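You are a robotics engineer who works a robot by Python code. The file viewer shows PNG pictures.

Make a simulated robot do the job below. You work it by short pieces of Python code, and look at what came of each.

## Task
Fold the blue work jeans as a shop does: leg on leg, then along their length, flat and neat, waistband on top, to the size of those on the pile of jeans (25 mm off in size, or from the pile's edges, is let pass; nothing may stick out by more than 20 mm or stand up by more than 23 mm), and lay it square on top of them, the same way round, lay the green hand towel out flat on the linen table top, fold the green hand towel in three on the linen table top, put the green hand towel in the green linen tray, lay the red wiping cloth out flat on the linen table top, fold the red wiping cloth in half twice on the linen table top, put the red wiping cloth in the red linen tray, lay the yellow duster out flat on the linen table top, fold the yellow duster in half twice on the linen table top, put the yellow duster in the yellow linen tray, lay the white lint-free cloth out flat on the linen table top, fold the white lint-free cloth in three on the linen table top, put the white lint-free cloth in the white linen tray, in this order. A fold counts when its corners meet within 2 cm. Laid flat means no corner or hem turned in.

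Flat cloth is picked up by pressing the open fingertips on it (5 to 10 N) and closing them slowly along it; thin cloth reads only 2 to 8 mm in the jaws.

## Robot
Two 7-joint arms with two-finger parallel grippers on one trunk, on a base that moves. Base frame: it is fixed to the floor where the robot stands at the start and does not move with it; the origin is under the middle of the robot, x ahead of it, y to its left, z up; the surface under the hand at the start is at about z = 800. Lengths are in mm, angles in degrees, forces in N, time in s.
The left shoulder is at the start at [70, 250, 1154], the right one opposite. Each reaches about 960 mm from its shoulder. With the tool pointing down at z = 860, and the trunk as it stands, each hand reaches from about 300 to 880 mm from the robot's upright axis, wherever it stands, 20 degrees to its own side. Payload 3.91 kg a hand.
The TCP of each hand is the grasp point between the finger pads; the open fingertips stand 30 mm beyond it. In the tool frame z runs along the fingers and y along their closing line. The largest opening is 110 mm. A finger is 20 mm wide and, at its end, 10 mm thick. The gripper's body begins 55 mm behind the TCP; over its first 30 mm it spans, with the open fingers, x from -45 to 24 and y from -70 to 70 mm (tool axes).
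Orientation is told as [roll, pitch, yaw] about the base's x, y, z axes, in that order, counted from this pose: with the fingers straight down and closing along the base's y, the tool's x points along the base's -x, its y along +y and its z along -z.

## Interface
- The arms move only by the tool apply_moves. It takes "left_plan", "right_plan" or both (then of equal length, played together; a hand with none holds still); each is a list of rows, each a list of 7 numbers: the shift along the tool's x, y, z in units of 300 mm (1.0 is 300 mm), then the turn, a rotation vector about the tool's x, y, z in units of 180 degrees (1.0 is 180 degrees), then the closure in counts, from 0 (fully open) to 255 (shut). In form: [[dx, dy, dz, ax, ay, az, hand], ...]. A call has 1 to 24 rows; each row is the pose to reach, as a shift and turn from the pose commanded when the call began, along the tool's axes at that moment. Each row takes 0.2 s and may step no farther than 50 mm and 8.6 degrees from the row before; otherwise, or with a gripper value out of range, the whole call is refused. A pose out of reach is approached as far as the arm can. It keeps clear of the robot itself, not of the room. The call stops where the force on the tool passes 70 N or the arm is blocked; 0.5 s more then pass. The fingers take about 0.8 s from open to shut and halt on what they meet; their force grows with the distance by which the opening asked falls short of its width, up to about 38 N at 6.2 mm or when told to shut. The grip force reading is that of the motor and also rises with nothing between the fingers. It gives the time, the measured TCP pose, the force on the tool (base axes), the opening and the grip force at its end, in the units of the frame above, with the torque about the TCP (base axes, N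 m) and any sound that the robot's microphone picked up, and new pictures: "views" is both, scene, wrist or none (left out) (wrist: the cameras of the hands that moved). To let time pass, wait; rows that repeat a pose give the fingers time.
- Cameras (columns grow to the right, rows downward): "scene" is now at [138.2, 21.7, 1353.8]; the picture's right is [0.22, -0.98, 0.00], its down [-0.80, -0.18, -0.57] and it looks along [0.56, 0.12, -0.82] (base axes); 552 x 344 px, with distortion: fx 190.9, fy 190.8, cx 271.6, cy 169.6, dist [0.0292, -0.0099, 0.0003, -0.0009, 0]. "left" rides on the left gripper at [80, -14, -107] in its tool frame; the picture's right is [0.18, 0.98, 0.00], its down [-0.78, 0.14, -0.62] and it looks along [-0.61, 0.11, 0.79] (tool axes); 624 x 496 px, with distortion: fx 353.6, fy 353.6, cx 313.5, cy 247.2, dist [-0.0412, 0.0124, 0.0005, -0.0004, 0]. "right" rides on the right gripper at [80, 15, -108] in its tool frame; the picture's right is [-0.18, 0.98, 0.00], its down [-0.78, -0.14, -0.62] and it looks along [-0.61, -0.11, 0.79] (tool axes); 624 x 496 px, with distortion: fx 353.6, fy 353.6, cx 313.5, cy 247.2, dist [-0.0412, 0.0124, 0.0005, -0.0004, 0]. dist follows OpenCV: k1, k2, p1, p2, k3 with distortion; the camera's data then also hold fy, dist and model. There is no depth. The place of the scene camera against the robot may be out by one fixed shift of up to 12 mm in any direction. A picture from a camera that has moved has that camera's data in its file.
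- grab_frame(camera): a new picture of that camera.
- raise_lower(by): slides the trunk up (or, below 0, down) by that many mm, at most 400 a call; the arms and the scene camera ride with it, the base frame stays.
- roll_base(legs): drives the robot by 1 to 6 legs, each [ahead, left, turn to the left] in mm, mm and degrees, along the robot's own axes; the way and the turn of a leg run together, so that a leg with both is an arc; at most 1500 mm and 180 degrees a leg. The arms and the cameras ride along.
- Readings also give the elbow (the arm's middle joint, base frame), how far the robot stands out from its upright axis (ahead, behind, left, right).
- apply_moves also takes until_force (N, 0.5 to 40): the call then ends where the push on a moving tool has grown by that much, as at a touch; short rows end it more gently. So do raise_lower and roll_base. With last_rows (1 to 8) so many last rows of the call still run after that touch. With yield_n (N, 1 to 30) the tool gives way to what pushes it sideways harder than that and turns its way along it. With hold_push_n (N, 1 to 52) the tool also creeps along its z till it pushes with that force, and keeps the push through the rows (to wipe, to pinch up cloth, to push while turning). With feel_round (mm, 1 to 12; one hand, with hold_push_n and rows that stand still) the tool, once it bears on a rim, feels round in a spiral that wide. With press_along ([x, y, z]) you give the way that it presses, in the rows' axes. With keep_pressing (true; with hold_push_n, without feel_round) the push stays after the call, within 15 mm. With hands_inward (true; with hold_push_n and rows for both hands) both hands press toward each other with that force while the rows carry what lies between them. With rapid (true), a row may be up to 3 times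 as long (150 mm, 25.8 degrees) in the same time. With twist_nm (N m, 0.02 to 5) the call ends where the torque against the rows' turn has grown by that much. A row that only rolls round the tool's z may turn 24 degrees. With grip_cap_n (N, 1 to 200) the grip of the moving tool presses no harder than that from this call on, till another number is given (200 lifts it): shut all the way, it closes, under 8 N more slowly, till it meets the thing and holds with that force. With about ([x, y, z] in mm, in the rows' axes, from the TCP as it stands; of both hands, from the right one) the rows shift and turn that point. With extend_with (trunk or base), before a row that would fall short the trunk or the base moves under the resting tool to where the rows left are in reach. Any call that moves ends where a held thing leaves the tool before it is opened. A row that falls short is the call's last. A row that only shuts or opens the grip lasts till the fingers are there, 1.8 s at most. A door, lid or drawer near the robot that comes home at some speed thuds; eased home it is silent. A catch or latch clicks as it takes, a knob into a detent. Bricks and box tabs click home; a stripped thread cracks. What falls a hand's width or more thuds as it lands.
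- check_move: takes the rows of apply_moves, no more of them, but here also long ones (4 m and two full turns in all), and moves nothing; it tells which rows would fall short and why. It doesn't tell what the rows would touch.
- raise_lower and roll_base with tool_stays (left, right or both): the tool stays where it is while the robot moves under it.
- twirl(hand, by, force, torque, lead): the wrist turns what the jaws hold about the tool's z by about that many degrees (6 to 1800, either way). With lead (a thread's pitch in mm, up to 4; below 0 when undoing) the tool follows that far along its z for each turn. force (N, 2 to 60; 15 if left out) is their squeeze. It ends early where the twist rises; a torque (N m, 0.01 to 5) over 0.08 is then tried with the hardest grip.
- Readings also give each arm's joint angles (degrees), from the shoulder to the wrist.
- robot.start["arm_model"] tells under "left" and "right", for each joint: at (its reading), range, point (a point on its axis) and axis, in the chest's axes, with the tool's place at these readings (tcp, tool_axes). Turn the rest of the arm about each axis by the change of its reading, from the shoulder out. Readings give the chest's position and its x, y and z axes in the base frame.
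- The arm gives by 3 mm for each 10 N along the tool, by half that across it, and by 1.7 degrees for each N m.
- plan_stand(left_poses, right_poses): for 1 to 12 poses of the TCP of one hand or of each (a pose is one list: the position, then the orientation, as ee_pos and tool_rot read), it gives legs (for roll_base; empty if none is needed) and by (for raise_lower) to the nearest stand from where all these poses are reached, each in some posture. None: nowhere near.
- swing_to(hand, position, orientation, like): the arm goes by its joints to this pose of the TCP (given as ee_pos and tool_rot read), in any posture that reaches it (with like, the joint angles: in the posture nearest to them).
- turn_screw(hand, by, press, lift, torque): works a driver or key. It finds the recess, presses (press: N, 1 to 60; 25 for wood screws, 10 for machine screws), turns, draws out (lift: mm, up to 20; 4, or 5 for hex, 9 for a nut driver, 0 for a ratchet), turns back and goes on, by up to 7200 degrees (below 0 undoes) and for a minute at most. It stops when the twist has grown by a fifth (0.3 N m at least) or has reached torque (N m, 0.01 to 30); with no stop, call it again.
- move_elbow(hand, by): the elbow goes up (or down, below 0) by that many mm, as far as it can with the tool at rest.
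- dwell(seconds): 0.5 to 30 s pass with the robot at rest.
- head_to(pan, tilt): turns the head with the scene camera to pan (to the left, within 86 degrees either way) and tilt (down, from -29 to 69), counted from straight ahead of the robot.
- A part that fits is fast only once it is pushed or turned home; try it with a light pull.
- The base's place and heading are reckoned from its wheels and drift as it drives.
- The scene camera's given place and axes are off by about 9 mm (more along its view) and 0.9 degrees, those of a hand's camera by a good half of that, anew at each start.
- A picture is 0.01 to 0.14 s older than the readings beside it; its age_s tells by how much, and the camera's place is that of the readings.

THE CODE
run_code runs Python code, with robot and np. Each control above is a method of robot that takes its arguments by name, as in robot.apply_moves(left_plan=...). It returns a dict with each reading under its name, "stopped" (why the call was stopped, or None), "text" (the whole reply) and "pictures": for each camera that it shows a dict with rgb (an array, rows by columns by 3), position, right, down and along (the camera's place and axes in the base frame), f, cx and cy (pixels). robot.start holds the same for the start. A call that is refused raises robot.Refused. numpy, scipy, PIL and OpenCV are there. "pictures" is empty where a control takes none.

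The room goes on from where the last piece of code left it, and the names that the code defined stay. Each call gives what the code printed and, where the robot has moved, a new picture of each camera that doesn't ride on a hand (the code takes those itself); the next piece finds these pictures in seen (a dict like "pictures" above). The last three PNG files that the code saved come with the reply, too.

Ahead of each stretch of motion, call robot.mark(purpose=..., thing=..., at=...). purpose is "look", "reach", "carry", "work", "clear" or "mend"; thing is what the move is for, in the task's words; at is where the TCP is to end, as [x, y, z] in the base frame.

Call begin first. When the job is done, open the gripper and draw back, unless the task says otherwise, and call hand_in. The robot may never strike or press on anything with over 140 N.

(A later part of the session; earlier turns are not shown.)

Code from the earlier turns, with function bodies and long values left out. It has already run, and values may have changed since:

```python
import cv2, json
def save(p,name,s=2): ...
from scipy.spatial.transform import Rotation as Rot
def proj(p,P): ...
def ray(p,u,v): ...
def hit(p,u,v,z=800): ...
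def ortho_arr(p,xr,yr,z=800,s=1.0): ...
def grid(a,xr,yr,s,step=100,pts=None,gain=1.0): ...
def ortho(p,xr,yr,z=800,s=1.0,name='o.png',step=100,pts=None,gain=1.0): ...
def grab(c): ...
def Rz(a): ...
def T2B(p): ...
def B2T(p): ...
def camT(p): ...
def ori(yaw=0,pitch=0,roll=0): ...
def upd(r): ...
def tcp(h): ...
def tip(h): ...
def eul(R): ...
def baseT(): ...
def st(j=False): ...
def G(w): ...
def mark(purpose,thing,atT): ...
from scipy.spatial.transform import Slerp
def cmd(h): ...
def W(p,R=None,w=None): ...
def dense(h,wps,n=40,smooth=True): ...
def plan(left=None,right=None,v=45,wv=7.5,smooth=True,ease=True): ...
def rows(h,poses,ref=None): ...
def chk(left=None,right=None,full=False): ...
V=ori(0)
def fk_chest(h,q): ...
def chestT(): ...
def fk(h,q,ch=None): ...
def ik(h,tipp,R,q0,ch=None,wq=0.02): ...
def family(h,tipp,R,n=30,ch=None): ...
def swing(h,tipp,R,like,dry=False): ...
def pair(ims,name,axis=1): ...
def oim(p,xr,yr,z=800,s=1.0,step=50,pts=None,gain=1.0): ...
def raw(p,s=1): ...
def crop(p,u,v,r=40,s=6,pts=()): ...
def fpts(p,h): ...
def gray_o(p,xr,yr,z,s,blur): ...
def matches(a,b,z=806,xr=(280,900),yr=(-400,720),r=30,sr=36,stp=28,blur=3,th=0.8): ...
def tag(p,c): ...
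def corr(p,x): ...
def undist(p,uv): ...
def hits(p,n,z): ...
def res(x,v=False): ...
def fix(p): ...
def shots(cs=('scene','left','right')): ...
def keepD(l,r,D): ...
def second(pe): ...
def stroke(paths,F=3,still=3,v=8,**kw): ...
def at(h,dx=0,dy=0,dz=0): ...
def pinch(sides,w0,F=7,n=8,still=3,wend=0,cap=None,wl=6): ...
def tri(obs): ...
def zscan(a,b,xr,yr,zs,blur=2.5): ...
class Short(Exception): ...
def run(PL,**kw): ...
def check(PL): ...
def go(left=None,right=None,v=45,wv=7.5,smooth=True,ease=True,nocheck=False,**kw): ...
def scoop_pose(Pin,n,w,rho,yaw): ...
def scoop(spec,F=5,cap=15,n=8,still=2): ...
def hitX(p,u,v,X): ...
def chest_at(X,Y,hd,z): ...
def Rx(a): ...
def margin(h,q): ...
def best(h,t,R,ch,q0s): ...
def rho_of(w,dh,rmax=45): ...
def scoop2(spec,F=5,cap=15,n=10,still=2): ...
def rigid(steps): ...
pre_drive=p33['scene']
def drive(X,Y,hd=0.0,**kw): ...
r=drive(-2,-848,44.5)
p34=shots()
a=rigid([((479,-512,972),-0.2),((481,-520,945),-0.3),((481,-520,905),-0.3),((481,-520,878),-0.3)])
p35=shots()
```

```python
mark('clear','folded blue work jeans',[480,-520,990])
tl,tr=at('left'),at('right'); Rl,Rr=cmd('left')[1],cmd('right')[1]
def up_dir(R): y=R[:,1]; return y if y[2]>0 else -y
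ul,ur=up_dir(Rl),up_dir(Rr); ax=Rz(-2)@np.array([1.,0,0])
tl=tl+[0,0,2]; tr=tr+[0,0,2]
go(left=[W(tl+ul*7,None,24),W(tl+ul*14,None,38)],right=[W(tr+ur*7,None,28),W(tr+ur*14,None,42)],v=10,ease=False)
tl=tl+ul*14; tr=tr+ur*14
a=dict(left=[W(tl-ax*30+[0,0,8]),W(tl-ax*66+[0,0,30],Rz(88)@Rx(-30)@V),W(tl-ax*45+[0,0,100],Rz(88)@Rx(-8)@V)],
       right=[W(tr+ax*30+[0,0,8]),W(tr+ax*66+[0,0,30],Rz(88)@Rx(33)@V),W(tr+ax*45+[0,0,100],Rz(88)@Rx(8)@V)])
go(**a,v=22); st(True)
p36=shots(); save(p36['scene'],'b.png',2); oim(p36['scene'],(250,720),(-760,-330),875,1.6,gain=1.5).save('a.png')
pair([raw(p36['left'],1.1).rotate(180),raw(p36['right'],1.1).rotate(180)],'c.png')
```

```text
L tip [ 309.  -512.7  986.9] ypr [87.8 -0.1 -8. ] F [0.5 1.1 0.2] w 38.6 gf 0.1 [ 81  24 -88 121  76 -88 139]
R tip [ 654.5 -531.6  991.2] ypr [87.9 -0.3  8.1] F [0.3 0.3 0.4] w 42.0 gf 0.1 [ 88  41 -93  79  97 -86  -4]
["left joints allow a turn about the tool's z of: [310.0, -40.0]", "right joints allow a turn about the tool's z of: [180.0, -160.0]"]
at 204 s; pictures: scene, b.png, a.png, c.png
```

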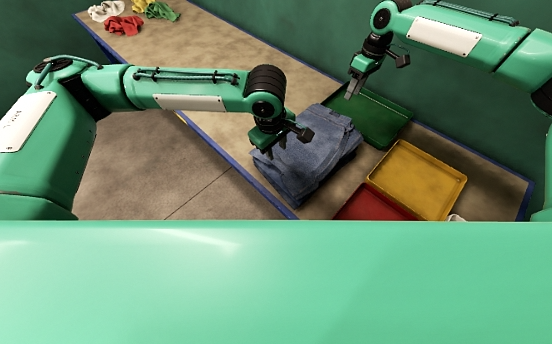

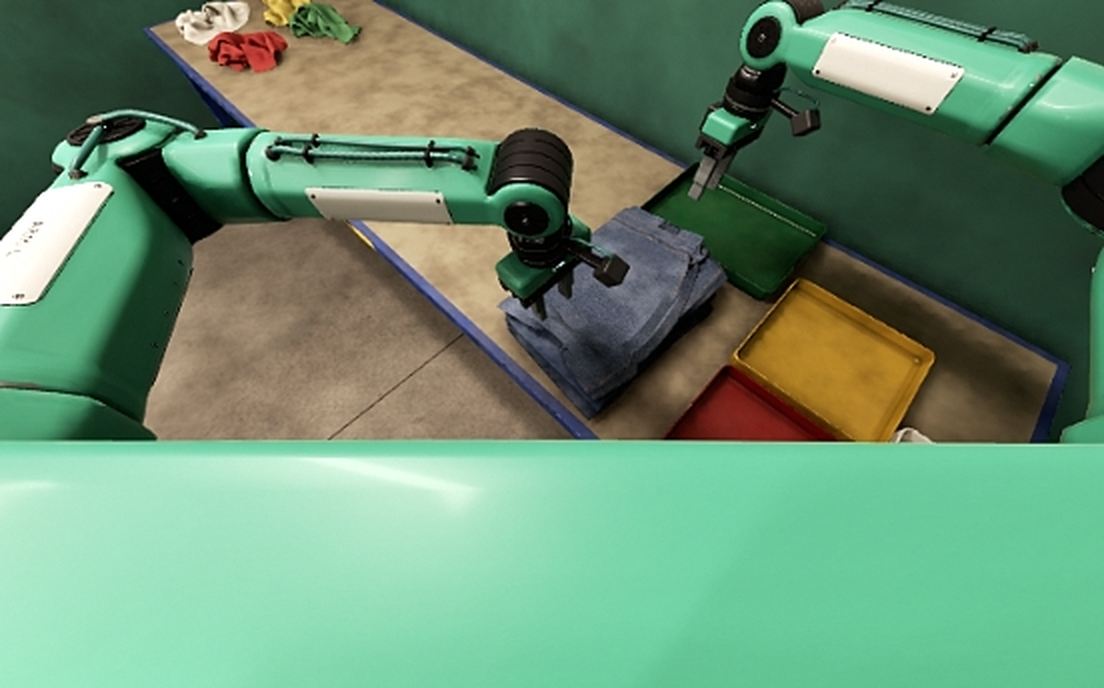

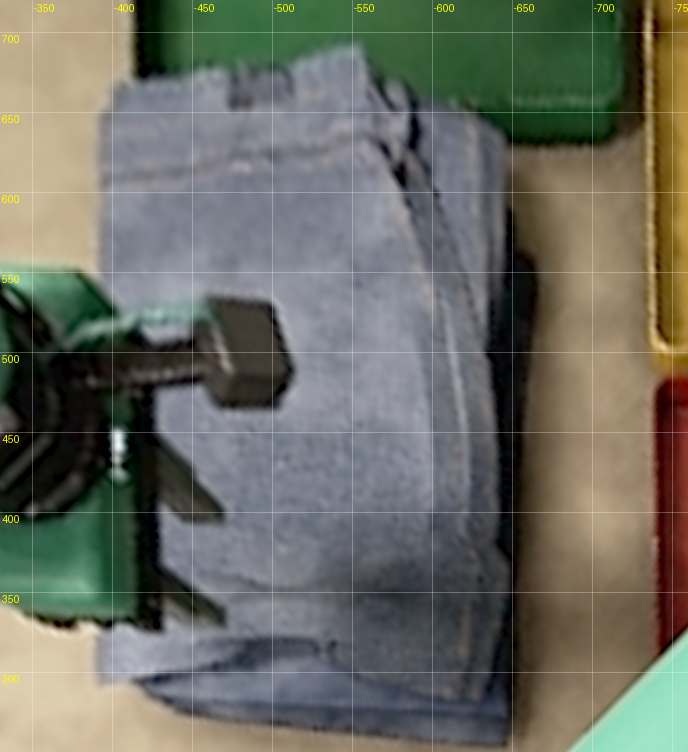

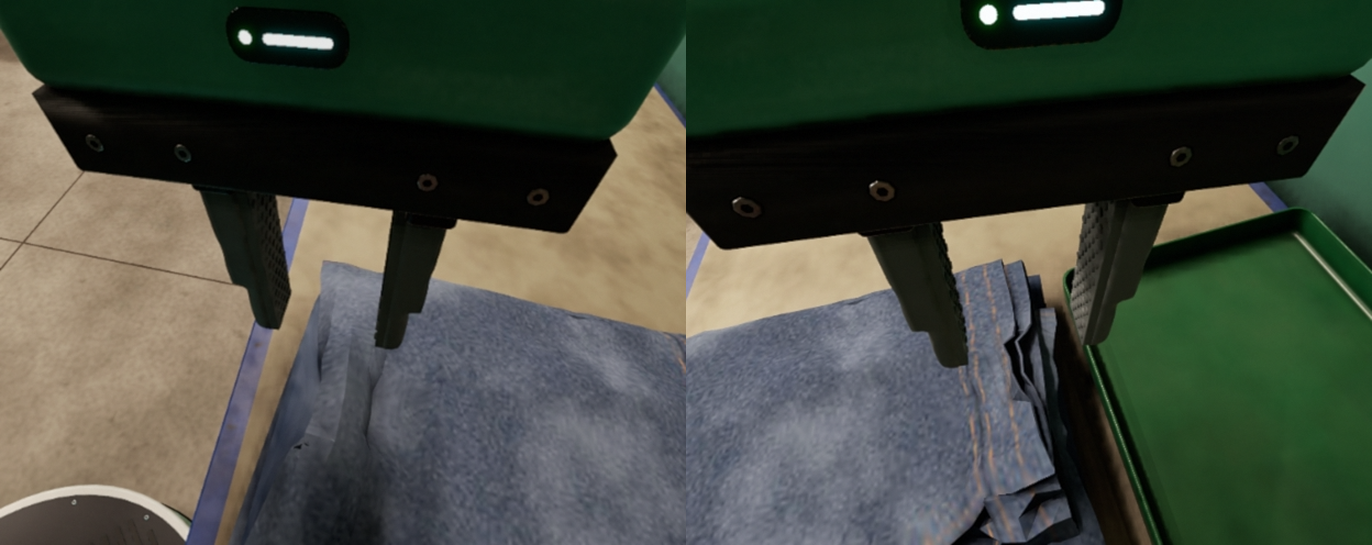

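```python
def sweep(a,b,xr,yr,zs,win=13,blur=1.5,s=1.0,hp=8):
    best=None
    for z in zs:
        gs=[]
        for p in (a,b):
            g=np.log(ortho_arr(p,xr,yr,z,s).astype(np.float32).mean(2)+5); gs.append(cv2.GaussianBlur(g,(0,0),blur*s)-cv2.GaussianBlur(g,(0,0),hp*s))
        f=lambda x:cv2.GaussianBlur(x,(0,0),win*s)
        c=f(gs[0]*gs[1])/np.sqrt(f(gs[0]**2)*f(gs[1]**2)+1e-10)
        if best is None: best=c; Z=np.full(c.shape,float(z))
        else: m=c>best; best[m]=c[m]; Z[m]=z
    return Z,best
def table(Z,C,xr,yr,step=25,th=0.6):
    ys=np.arange(yr[1]-12,yr[0],-step); print('    '+' '.join(f'{y:4d}' for y in ys))
    for x in np.arange(xr[1]-12,xr[0],-step):
        print(f'{x:3d} '+' '.join((f'{int(Z[xr[1]-x,yr[1]-y]):4d}' if C[xr[1]-x,yr[1]-y]>th else '   .') for y in ys))
xr,yr=(280,690),(-660,-380)
for h in ['left','right']:
    Z,C=sweep(p36['scene'],p36[h],xr,yr,np.arange(850,925,1.5),win=12,blur=2.5,hp=12); table(Z,C,xr,yr)
pair([oim(p36['left'],(250,520),(-640,-350),880,2.4,gain=1.4),oim(p36['right'],(470,740),(-640,-350),885,2.4,gain=1.4)],'a.png')
```

```text
-392 -417 -442 -467 -492 -517 -542 -567 -592 -617 -642
678    .    .    .    .    .    .    .    .    .    .    .
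653    .    .    .    .    .    .    .    .    .    .    .
628    .    .    .    .    .    .    .    .    .    .    .
603    .    .    .    .    .    .    .    .    .    .    .
578  866    .    .    .    .    .    .    .    .    .    .
553    .    .  865    .    .    .    .    .    .    .    .
528    .    .  884    .    .    .    .    .    .    .    .
503    .    .    .  908    .    .    .    .    .    .    .
478    .    .    .    .    .    .    .    .    .    .    .
453    .    .    .    .    .    .    .    .    .    .    .
428    .    .    .    .    .    .    .    .    .    .    .
403    .    .    .    .    .  881    .    .    .    .    .
378    .    .    .    .    .  884    .    .    .    .    .
353    .    .    .    .    .  889  892    .    .    .    .
328    .    .    .    .    .    .  904    .    .    .    .
303    .    .    .    .    .    .  917    .    .    .    .
    -392 -417 -442 -467 -492 -517 -542 -567 -592 -617 -642
678  901    .    .    .    .    .    .    .    .    .    .
653    .    .    .    .    .    .  911  913    .    .    .
628    .    .    .    .  890  890  910  896    .    .    .
603  850    .    .    .    .    .  887    .    .    .    .
578    .    .    .    .    .    .  886  886    .    .    .
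553    .    .    .    .    .    .    .    .    .    .    .
528    .    .    .  889    .    .    .    .    .    .    .
503    .    .    .    .    .    .    .    .    .    .    .
478    .    .    .    .    .    .    .    .    .    .    .
453    .    .    .    .    .    .    .    .    .    .    .
428    .    .    .    .    .    .    .    .    .    .    .
403    .    .    .    .    .    .    .    .    .    .    .
378    .    .    .    .    .    .    .    .    .    .    .
353    .    .    .    .    .    .    .    .    .    .    .
328    .    .    .    .    .    .    .    .    .    .    .
303    .    .    .    .    .    .    .    .    .    .    .
at 204 s; pictures: a.png
```

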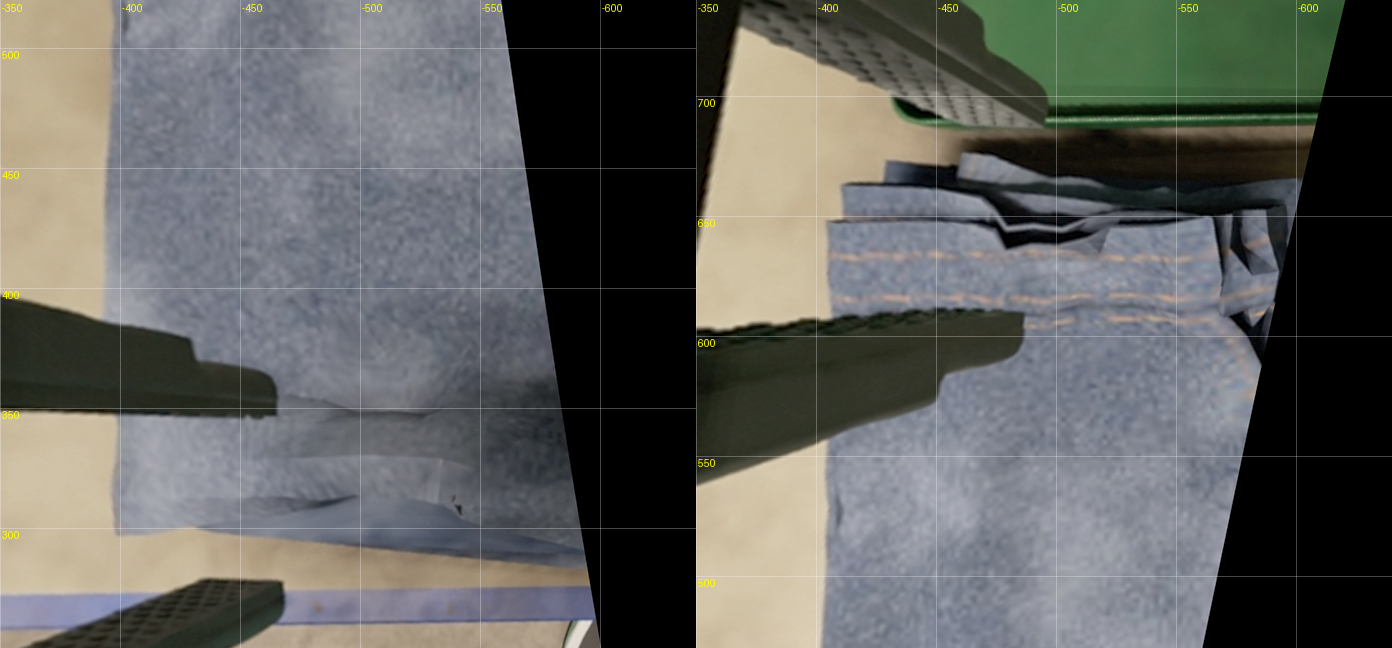

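```python
mark('work','folded blue work jeans, smoothing the ends',[480,-520,908])
go(left=[W([365,-512,925],ori(10),36),W([372,-512,880],ori(10))],right=[W([600,-535,925],ori(10),40),W([592,-535,883],ori(10))],v=30); st()
go(left=[W([340,-512,876]),W([305,-512,873])],right=[W([625,-535,881]),W([655,-535,879])],v=8); st()
go(left=[W([303,-512,900]),W([300,-480,990],ori(30))],right=[W([657,-535,905]),W([640,-560,975],ori(60))],v=30); st()
p37=shots(); oim(p37['scene'],(250,720),(-760,-330),880,1.6,gain=1.5).save('a.png')
pair([raw(p37['left'],1.1).rotate(180),raw(p37['right'],1.1).rotate(180)],'c.png')
for h in ['left','right']:
    Z,C=sweep(p37['scene'],p37[h],xr,yr,np.arange(850,925,1.5),win=12,blur=2.5,hp=12); table(Z,C,xr,yr,th=0.55)
```

```text
L tip [ 372.6 -513.6  879.7] ypr [10.   0.   0.2] F [-2.   0.4  0.6] w 36.1 gf 0.2 
R tip [ 589.7 -535.4  883.2] ypr [10.2 -0.1 -0.1] F [-0.2 -0.3  0.6] w 40.1 gf 0.1 
["left joints allow a turn about the tool's z of: [220.0, -140.0]", "right joints allow a turn about the tool's z of: [80.0, -260.0]"]
L tip [ 303.9 -510.4  873.4] ypr [10.2 -0.2 -0.2] F [1.1 0.4 1.7] w 36.1 gf 0.0 
R tip [ 655.1 -534.3  878.6] ypr [10.4  0.1  0.1] F [-2.   0.9  4.3] w 40.1 gf 0.3 
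["left joints allow a turn about the tool's z of: [230.0, -130.0]", "right joints allow a turn about the tool's z of: [90.0, -240.0]"]
L tip [ 300.6 -479.3  988.9] ypr [29.7  0.1 -0.1] F [-0.6  0.   0.3] w 36.1 gf 0.1 
R tip [ 641.3 -560.2  976.1] ypr [59.9 -0.1 -0.5] F [-0.8  0.4 -0.9] w 40.1 gf 0.2 
["left joints allow a turn about the tool's z of: [240.0, -100.0]", "right joints allow a turn about the tool's z of: [140.0, -200.0]"]
    -392 -417 -442 -467 -492 -517 -542 -567 -592 -617 -642
678    .    .  866  869    .    .    .    .    .    .    .
653    .    .    .    .  911    .    .  892    .    .    .
628    .    .    .    .    .    .    .  890  884    .    .
603    .    .    .    .    .    .    .  887  886  874  859
578    .    .    .    .    .    .    .  889  886  865  863
553    .    .    .    .    .    .    .    .  883  872  871
528    .    .    .    .    .    .    .  880  883  886  850
503    .    .    .    .    .  868  878  883  884  895  853
478    .    .    .    .    .  880  883  884  886  901  901
453    .    .    .    .    .  884  884  884  887  904  902
428    .    .    .    .    .  887  883  884  887  908  907
403    .    .    .    .    .  878  883  886  887    .  911
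378  856    .    .    .    .  875  881  886  889  919  916
353  862  881    .    .  866  881  883  887  886  922  922
328  887  911  923  877  883  887  887  889    .    .    .
303    .  862  869  868  872  850  856  887    .    .    .
    -392 -417 -442 -467 -492 -517 -542 -567 -592 -617 -642
678    .    .    .    .    .  887  892    .    .    .    .
653    .    .    .    .  851  889  893  893  881  866    .
628    .    .    .    .    .    .  893  890  886    .    .
603  872    .    .  917  923    .  884    .    .    .    .
578  869  872  877  881  881  881  884  884    .    .    .
553  869  874  878  883  881    .    .    .    .    .    .
528  899  875    .  908    .    .    .    .    .    .    .
503    .    .    .    .    .  884  872    .    .    .    .
478    .    .    .    .    .    .    .    .    .    .    .
453    .    .    .    .    .    .    .    .    .    .    .
428    .    .    .    .    .    .    .    .    .    .    .
403    .    .    .    .    .    .    .    .    .    .    .
378    .    .    .    .    .    .    .    .    .    .    .
353    .    .    .    .    .    .    .    .    .    .    .
328    .    .    .    .    .    .    .    .    .    .    .
303    .    .    .    .    .    .    .    .    .    .    .
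at 212 s; pictures: scene, a.png, c.png
```

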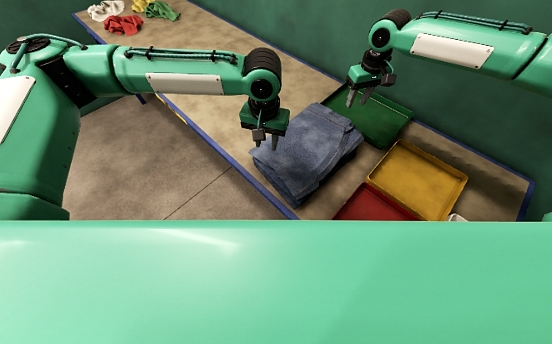

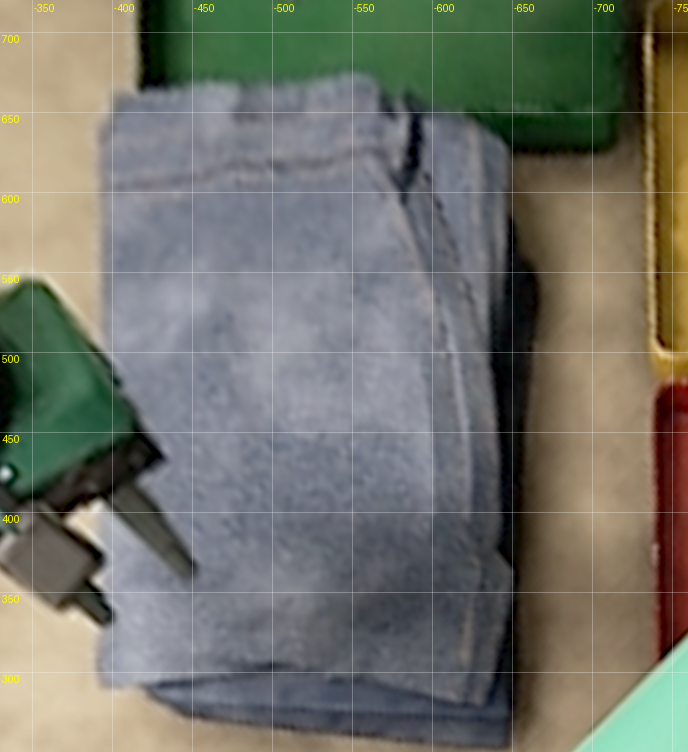

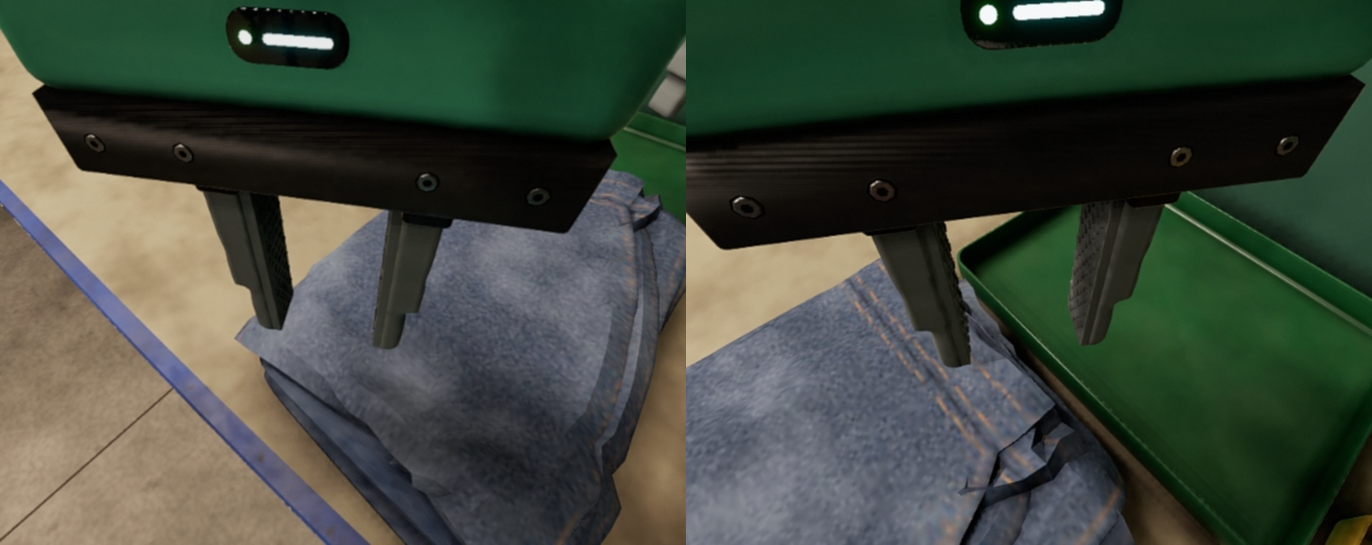

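```python
def cropP(p,P,r=40,s=6):
    u,v=proj(p,np.array(P,float)); return crop(p,float(u),float(v),r,s)
pair([cropP(p37['left'],[630,-585,890],32,8),cropP(p37['right'],[630,-585,890],85,3),cropP(p36['right'],[630,-575,890],85,3)],'a.png')
pair([oim(p37['left'],(580,690),(-640,-530),z,3.5,25,gain=1.4) for z in (890,)]+[oim(p37['right'],(580,690),(-640,-530),890,3.5,25,gain=1.4),oim(p37['scene'],(580,690),(-640,-530),890,3.5,25,gain=1.4)],'b.png')
```

```text
at 212 s; pictures: a.png, b.png
```

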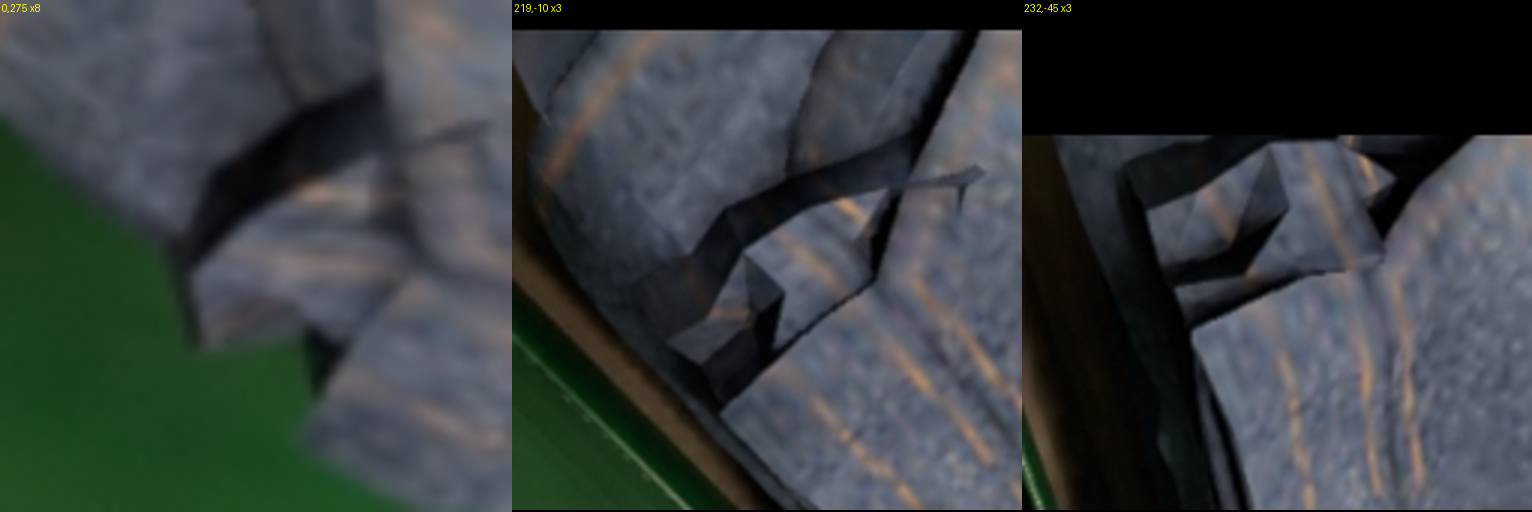

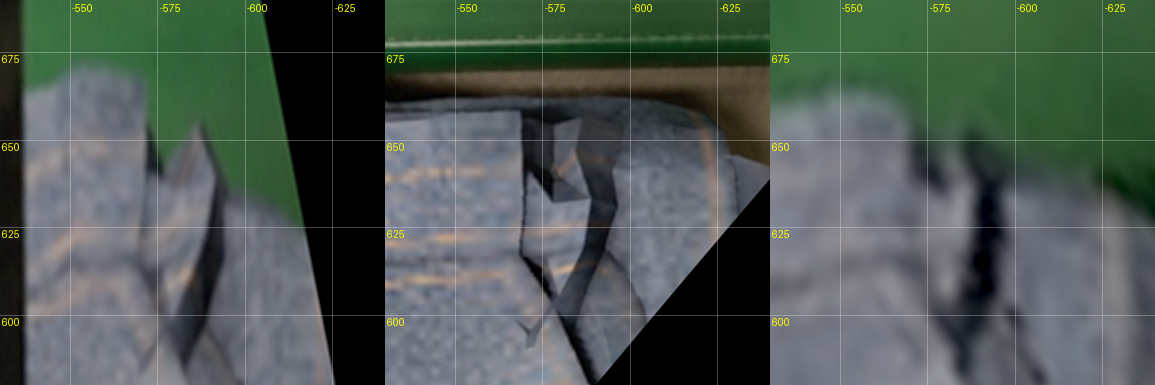

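```python
def relp(p):
    b,h0,c,h=baseT(); return np.r_[b,0]+Rz(h)@np.array(p,float)
def relR(yaw=0,pitch=0,roll=0): return Rz(baseT()[3])@ori(yaw,pitch,roll)
mark('clear','folded blue work jeans',relp([480,380,1070]))
go(left=[W(relp([490,380,1040]),relR(0),60)],right=[W(relp([500,-380,1040]),relR(0),60)]); st(True)
pJ=shots(('scene',))['scene']
mark('reach','green hand towel',[720,980,900])
b,h0,c,h=baseT()
def leg(p0,h0,p1,h1):
    d=np.r_[np.array(p1,float)-p0,0]; w=h1-h0; v=Rz(-(h0+w/2))@d/np.sinc(w/360); return [float(v[0]),float(v[1]),float(w)]
r=upd(robot.roll_base(legs=[leg(b,h,[-10,-150],0),leg(np.array([-10,-150.]),0,[0,850],0)])); print(baseT()); st(True)
p40=shots(); save(p40['scene'],'b.png',2); oim(p40['scene'],(250,960),(700,1460),805,1.7,100).save('a.png'); oim(pJ,(250,1000),(-1250,-330),835,1.2,100,gain=1.3).save('c.png')
```

```text
L tip [  73.  -211.7 1041.8] ypr [45.   0.2  0.1] F [ 0.1 -0.3  0.3] w 60.3 gf 0.1 [ 90  73 -87 117  91 -92  44]
R tip [ 619.5 -737.  1041.5] ypr [45.   0.1  0.2] F [ 0.  -0.3 -0.4] w 58.9 gf 0.0 [ 95  71 -94 115  92 -90  44]
["left joints allow a turn about the tool's z of: [210.0, -120.0]", "right joints allow a turn about the tool's z of: [120.0, -210.0]"]
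(array([ -1.27999408, 813.08285655]), 0.09999999999999964, array([   3.60331785,  816.71786199, 1247.6       ]), np.float64(0.11103251450366118))
L tip [ 489.6 1196.4 1040.1] ypr [-0.1  0.  -0.2] F [ 0.5 -0.2  0.5] w 60.3 gf 0.0 [ 90  73 -87 117  91 -92  45]
R tip [ 502.7  439.4 1041.2] ypr [0.  0.2 0.1] F [-0.4 -1.1  0.7] w 58.9 gf 0.1 [ 96  71 -94 115  92 -90  44]
at 223 s; pictures: scene, b.png, a.png, c.png
```

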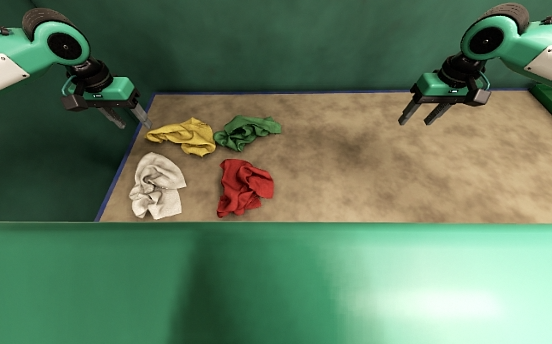

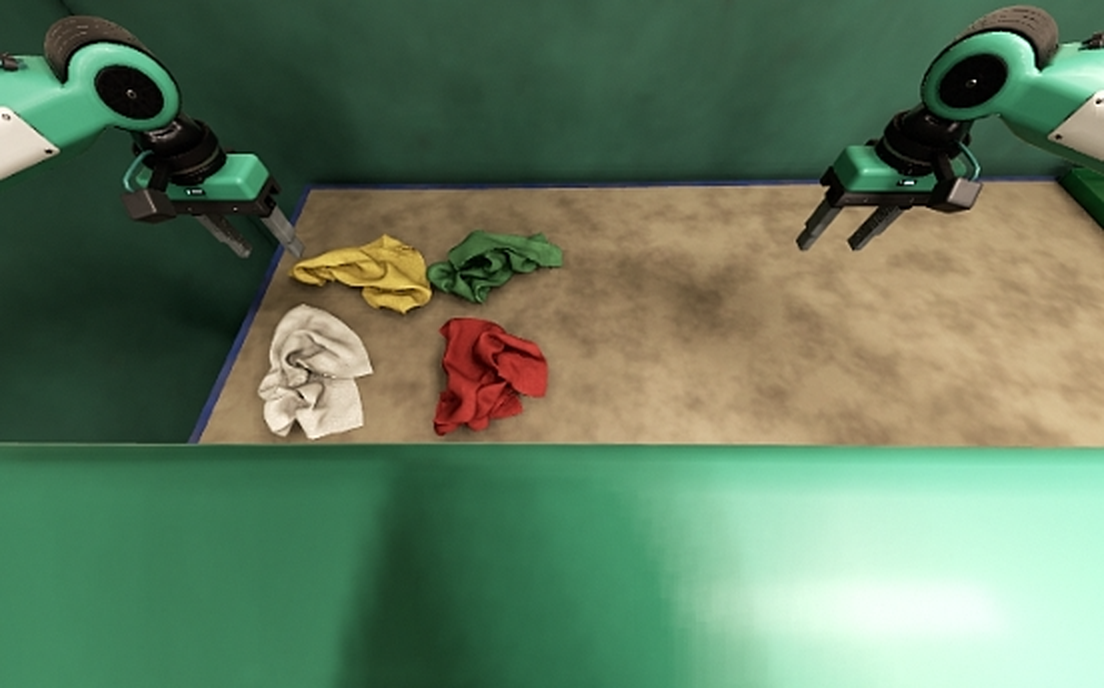

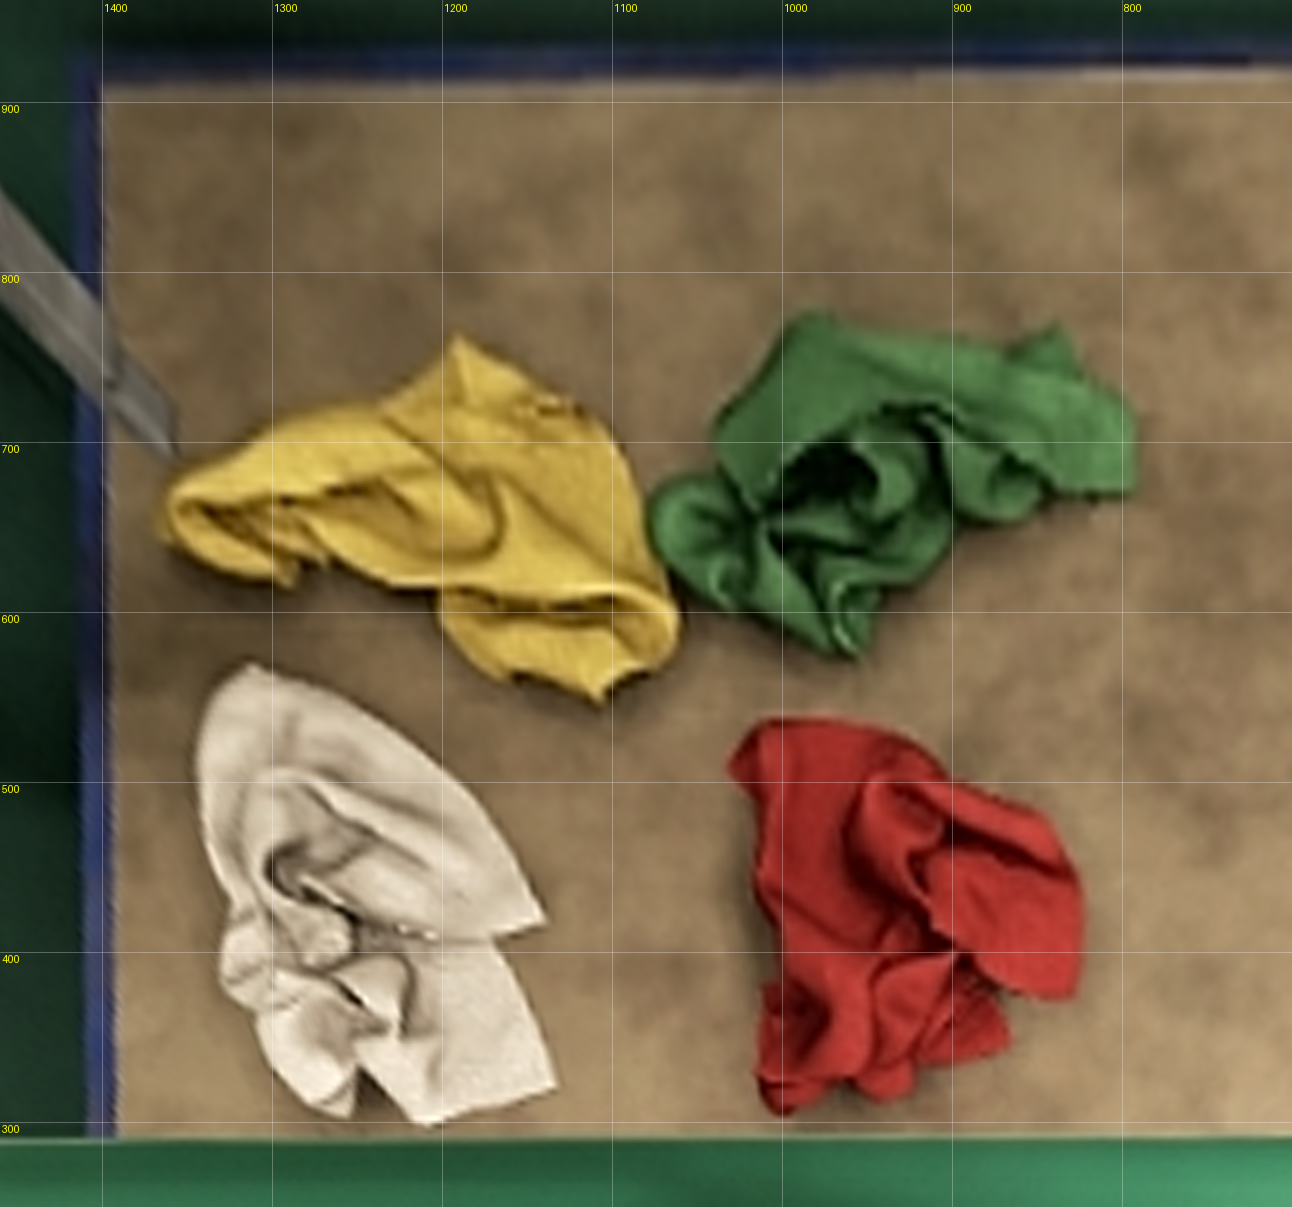

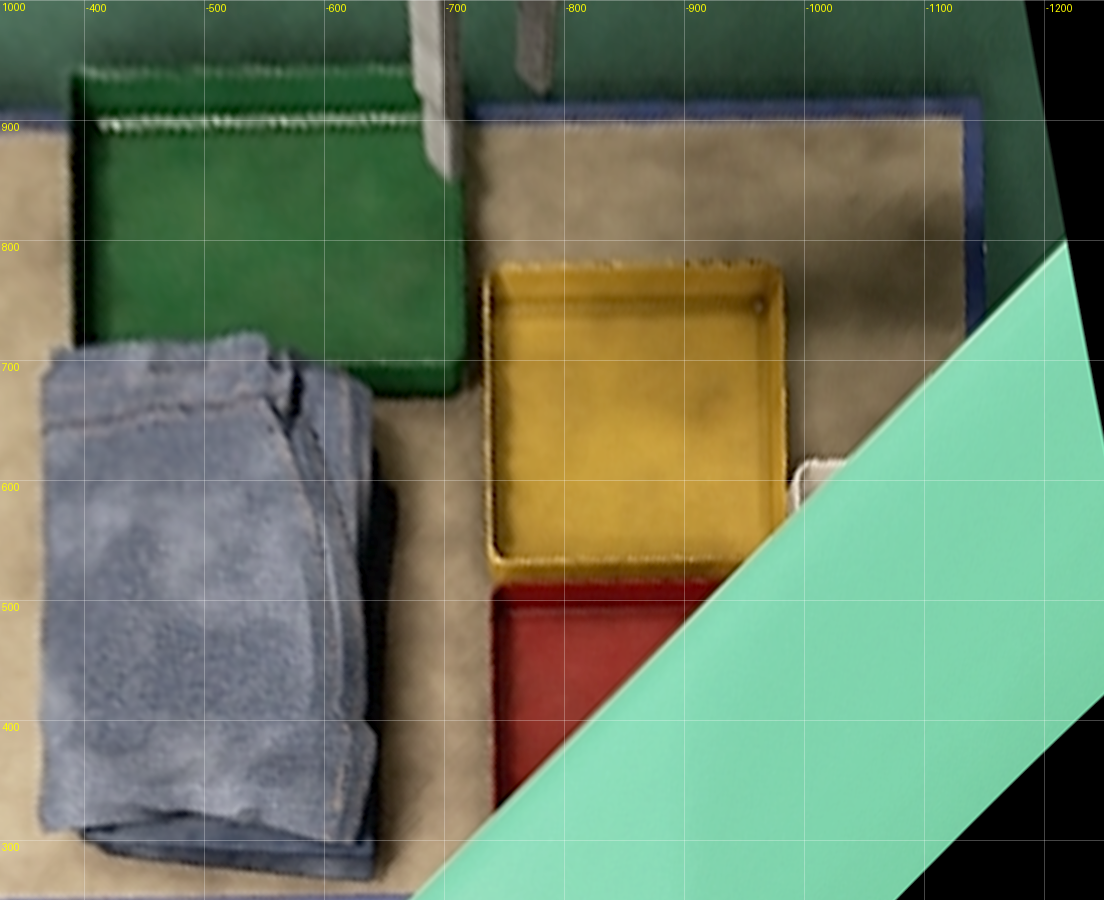

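```python
mark('reach','green hand towel, corner',[680,805,830])
go(right=[W([665,800,915],ori(45),90)],left=[W([560,1130,1010],ori(-40),90)]); st(True)
p41=shots(); oim(p41['right'],(580,830),(740,1060),808,3.4,50,gain=1.4).save('a.png'); pair([raw(p41['left'],1.3).rotate(180),raw(p41['right'],1.3).rotate(180)],'c.png')
```

```text
L tip [ 559.  1128.9 1011.3] ypr [-40.1   0.1  -0.1] F [ 0.2  0.1 -0.3] w 90.5 gf 0.0 [ 87  58 -88 107  88 -90   9]
R tip [666.3 797.7 916.2] ypr [45.1  0.  -0.1] F [0.5 0.1 0.1] w 90.1 gf 0.0 [ 84  14 -96  73  86 -80  15]
["left joints allow a turn about the tool's z of: [180.0, -160.0]", "right joints allow a turn about the tool's z of: [160.0, -180.0]"]
at 227 s; pictures: scene, a.png, c.png
```

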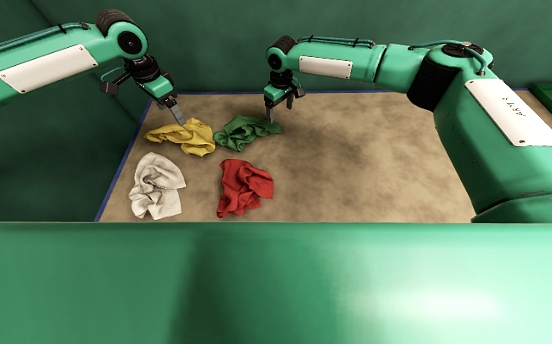

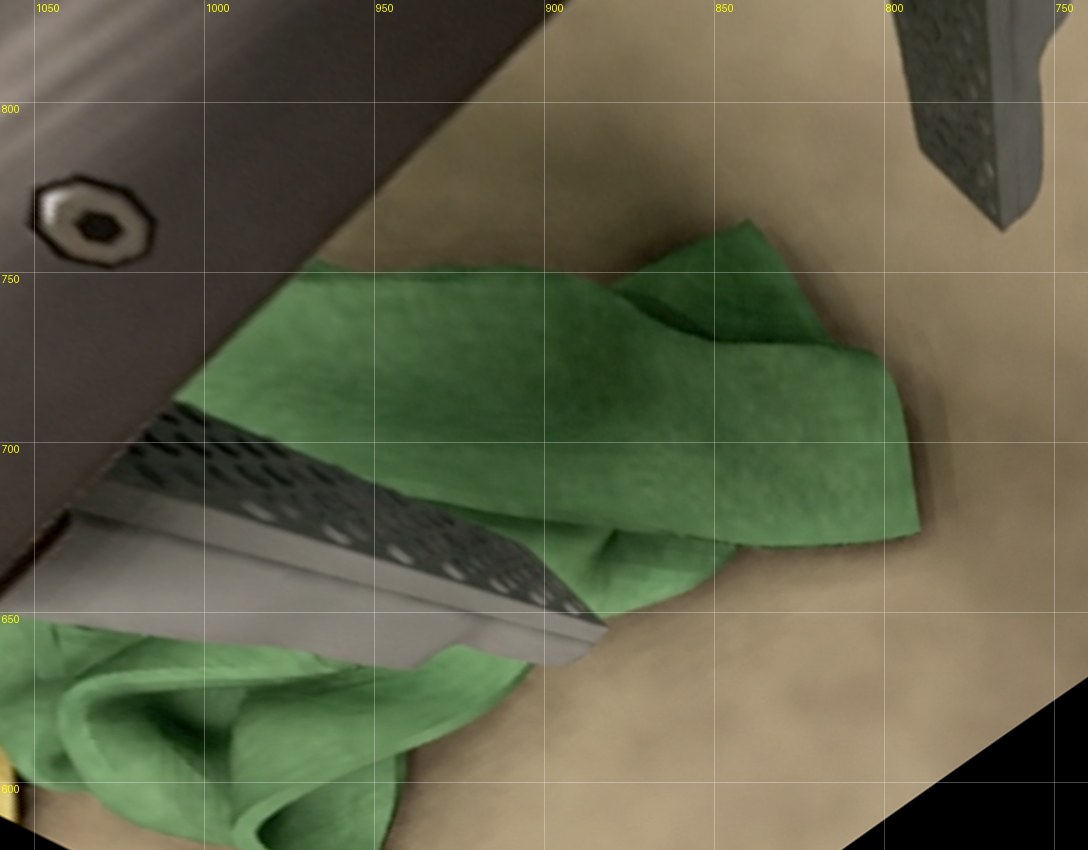

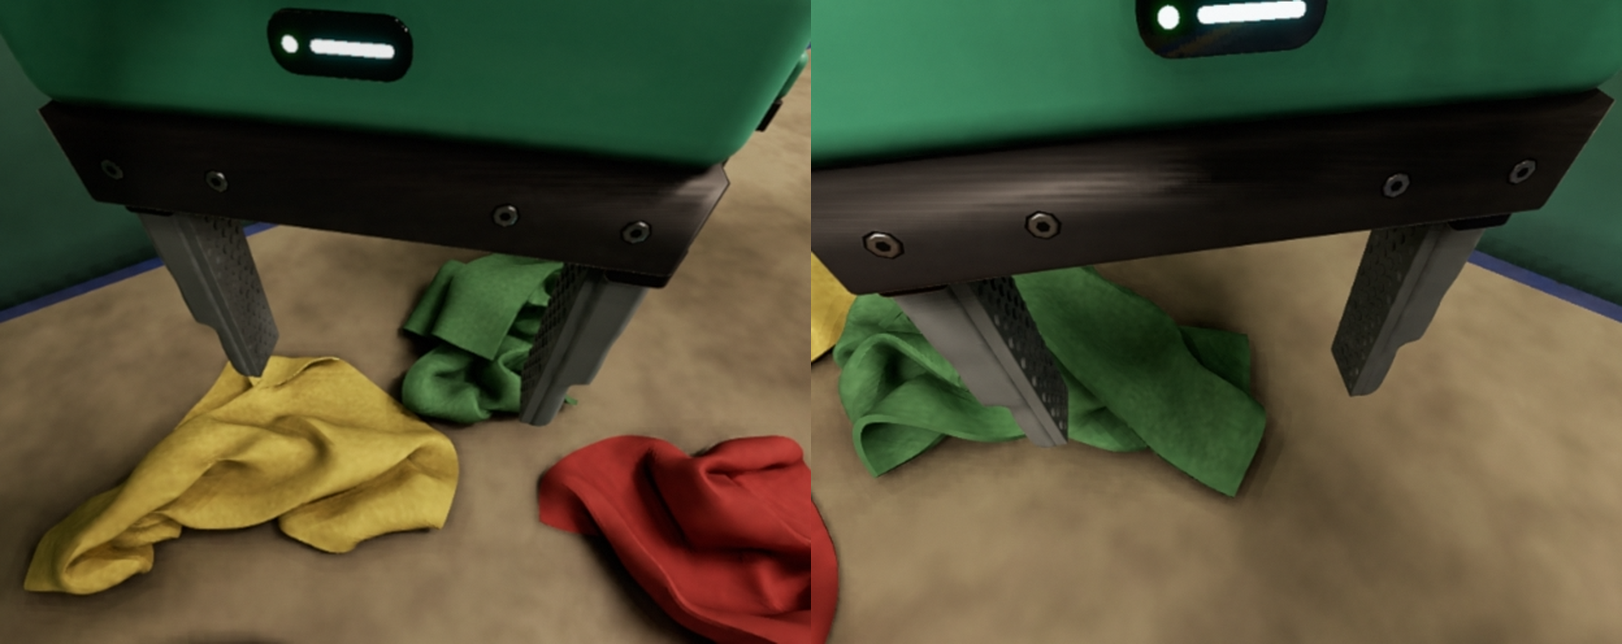

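```python
def epi(pa,uv,pb,zs=(800,815,830,845,860),r=30,s=8):
    pts=[proj(pb,hit(pa,uv[0],uv[1],z)) for z in zs]; c=np.mean(pts,0)
    return crop(pb,c[0],c[1],r,s,pts)
pair([crop(p41['left'],245,230,70,4,[(244.5,218)]),epi(p41['left'],(244.5,218),p41['scene'],r=28,s=10),epi(p41['left'],(244.5,218),p41['right'],r=70,s=4)],'a.png')
print([np.round(hit(p41['left'],244.5,218,z)) for z in (800,815,830,845,860)])
```

```text
[array([645., 981., 800.]), array([638., 989., 815.]), array([631., 997., 830.]), array([ 624., 1005.,  845.]), array([ 617., 1013.,  860.])]
at 227 s; pictures: a.png
```

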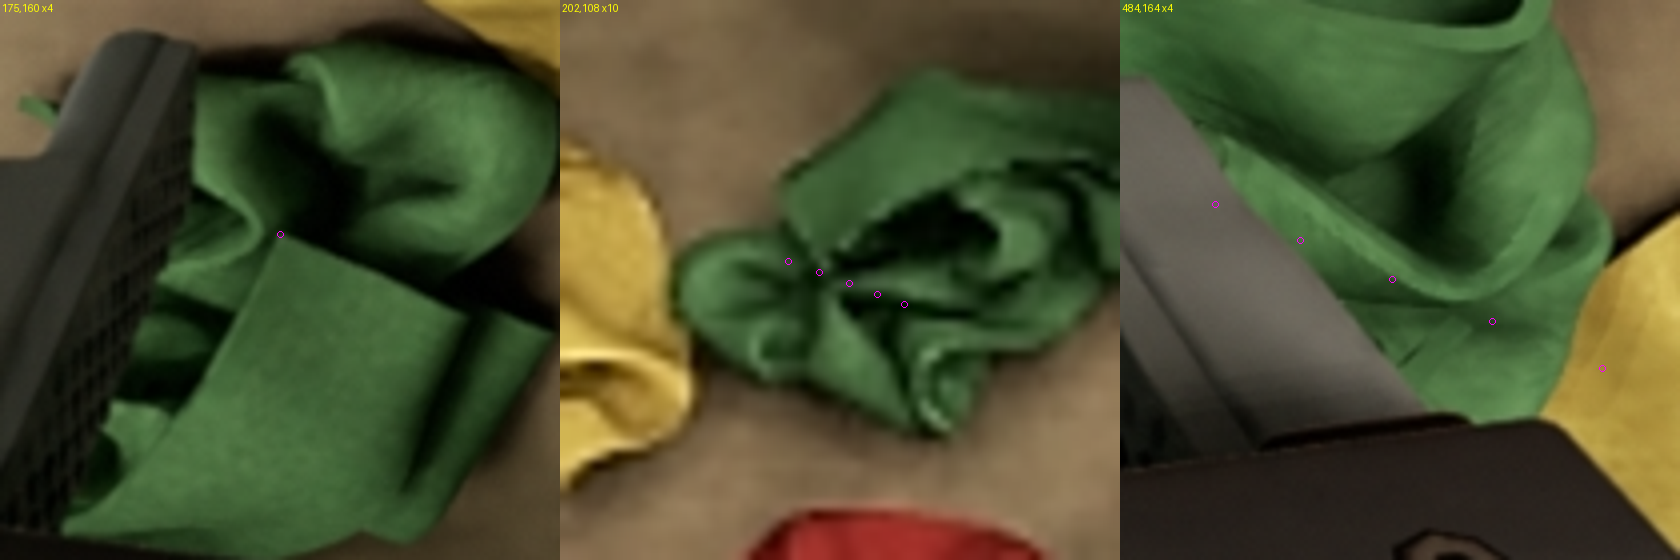

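```python
def Ry(a): return Rot.from_euler('y',a,degrees=True).as_matrix()
RB=Ry(-40)@ori(-90)
go(left=[W([565,1030,920],Ry(-25)@ori(-75),50),W([590,1005,868],RB,38)],right=[W([680,795,865],ori(45),46)]); st(True)
p42=shots(); pair([oim(p42['left'],(570,730),(920,1080),842,4,25,gain=1.4),oim(p42['right'],(630,790),(740,900),803,4,25,gain=1.4)],'a.png'); pair([raw(p42['left'],1.3).rotate(180),raw(p42['right'],1.3).rotate(180)],'c.png')
```

```text
Traceback (most recent call last):
  File "code64", line 4, in <module>
    go(left=[W([565,1030,920],Ry(-25)@ori(-75),50),W([590,1005,868],RB,38)],right=[W([680,795,865],ori(45),46)]); st(True)
    ~~^^^^^^^^^^^^^^^^^^^^^^^^^^^^^^^^^^^^^^^^^^^^^^^^^^^^^^^^^^^^^^^^^^^^^^^^^^^^^^^^^^^^^^^^^^^^^^^^^^^^^^^^^^
  File "code32", line 6, in go
    PL=plan(left,right,v,wv,smooth,ease)
  File "code6", line 23, in plan
    assert len(P)==K
           ^^^^^^^^^
AssertionError
at 227 s; pictures: none, as the robot has not moved
```

```python
_plan=plan
def plan(left=None,right=None,v=45,wv=7.5,smooth=True,ease=True):
    if left and right and len(left)!=len(right):
        d={'left':list(left),'right':list(right)}; h=min(d,key=lambda k:len(d[k])); K=max(len(x) for x in d.values())
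        P,Rs,Gs=dense(h,d[h]); L=[(P[i],Rs[i],110*(1-Gs[i]/255)) for i in range(len(P))]
        while len(L)-1<K:
            i=int(np.argmax([np.linalg.norm(L[j+1][0]-L[j][0]) for j in range(len(L)-1)]))
            L.insert(i+1,((L[i][0]+L[i+1][0])/2,Slerp([0,1],Rot.from_matrix([L[i][1],L[i+1][1]]))(0.5).as_matrix(),(L[i][2]+L[i+1][2])/2))
        d[h]=L[1:]; left,right=d['left'],d['right']
    return _plan(left,right,v,wv,smooth,ease)
go(left=[W([565,1030,920],Ry(-25)@ori(-75),50),W([590,1005,868],RB,38)],right=[W([680,795,865],ori(45),46)]); st(True)
p42=shots(); pair([oim(p42['left'],(570,730),(920,1080),842,4,25,gain=1.4),oim(p42['right'],(630,790),(740,900),803,4,25,gain=1.4)],'a.png'); pair([raw(p42['left'],1.3).rotate(180),raw(p42['right'],1.3).rotate(180)],'c.png')
```

```text
L tip [ 590.4 1006.   869.4] ypr [-89.9   0.2  40.2] F [-0.5  0.9  0.5] w 37.8 gf 0.0 [  73   46 -104  118   23  -68    1]
R tip [681.4 796.4 865. ] ypr [45.  -0.1  0.4] F [ 0.2  0.7 -1.9] w 46.6 gf 0.1 [ 80  11 -98  66  85 -76  11]
["left joints allow a turn about the tool's z of: [210.0, -260.0]", "right joints allow a turn about the tool's z of: [160.0, -180.0]"]
at 230 s; pictures: scene, a.png, c.png
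```

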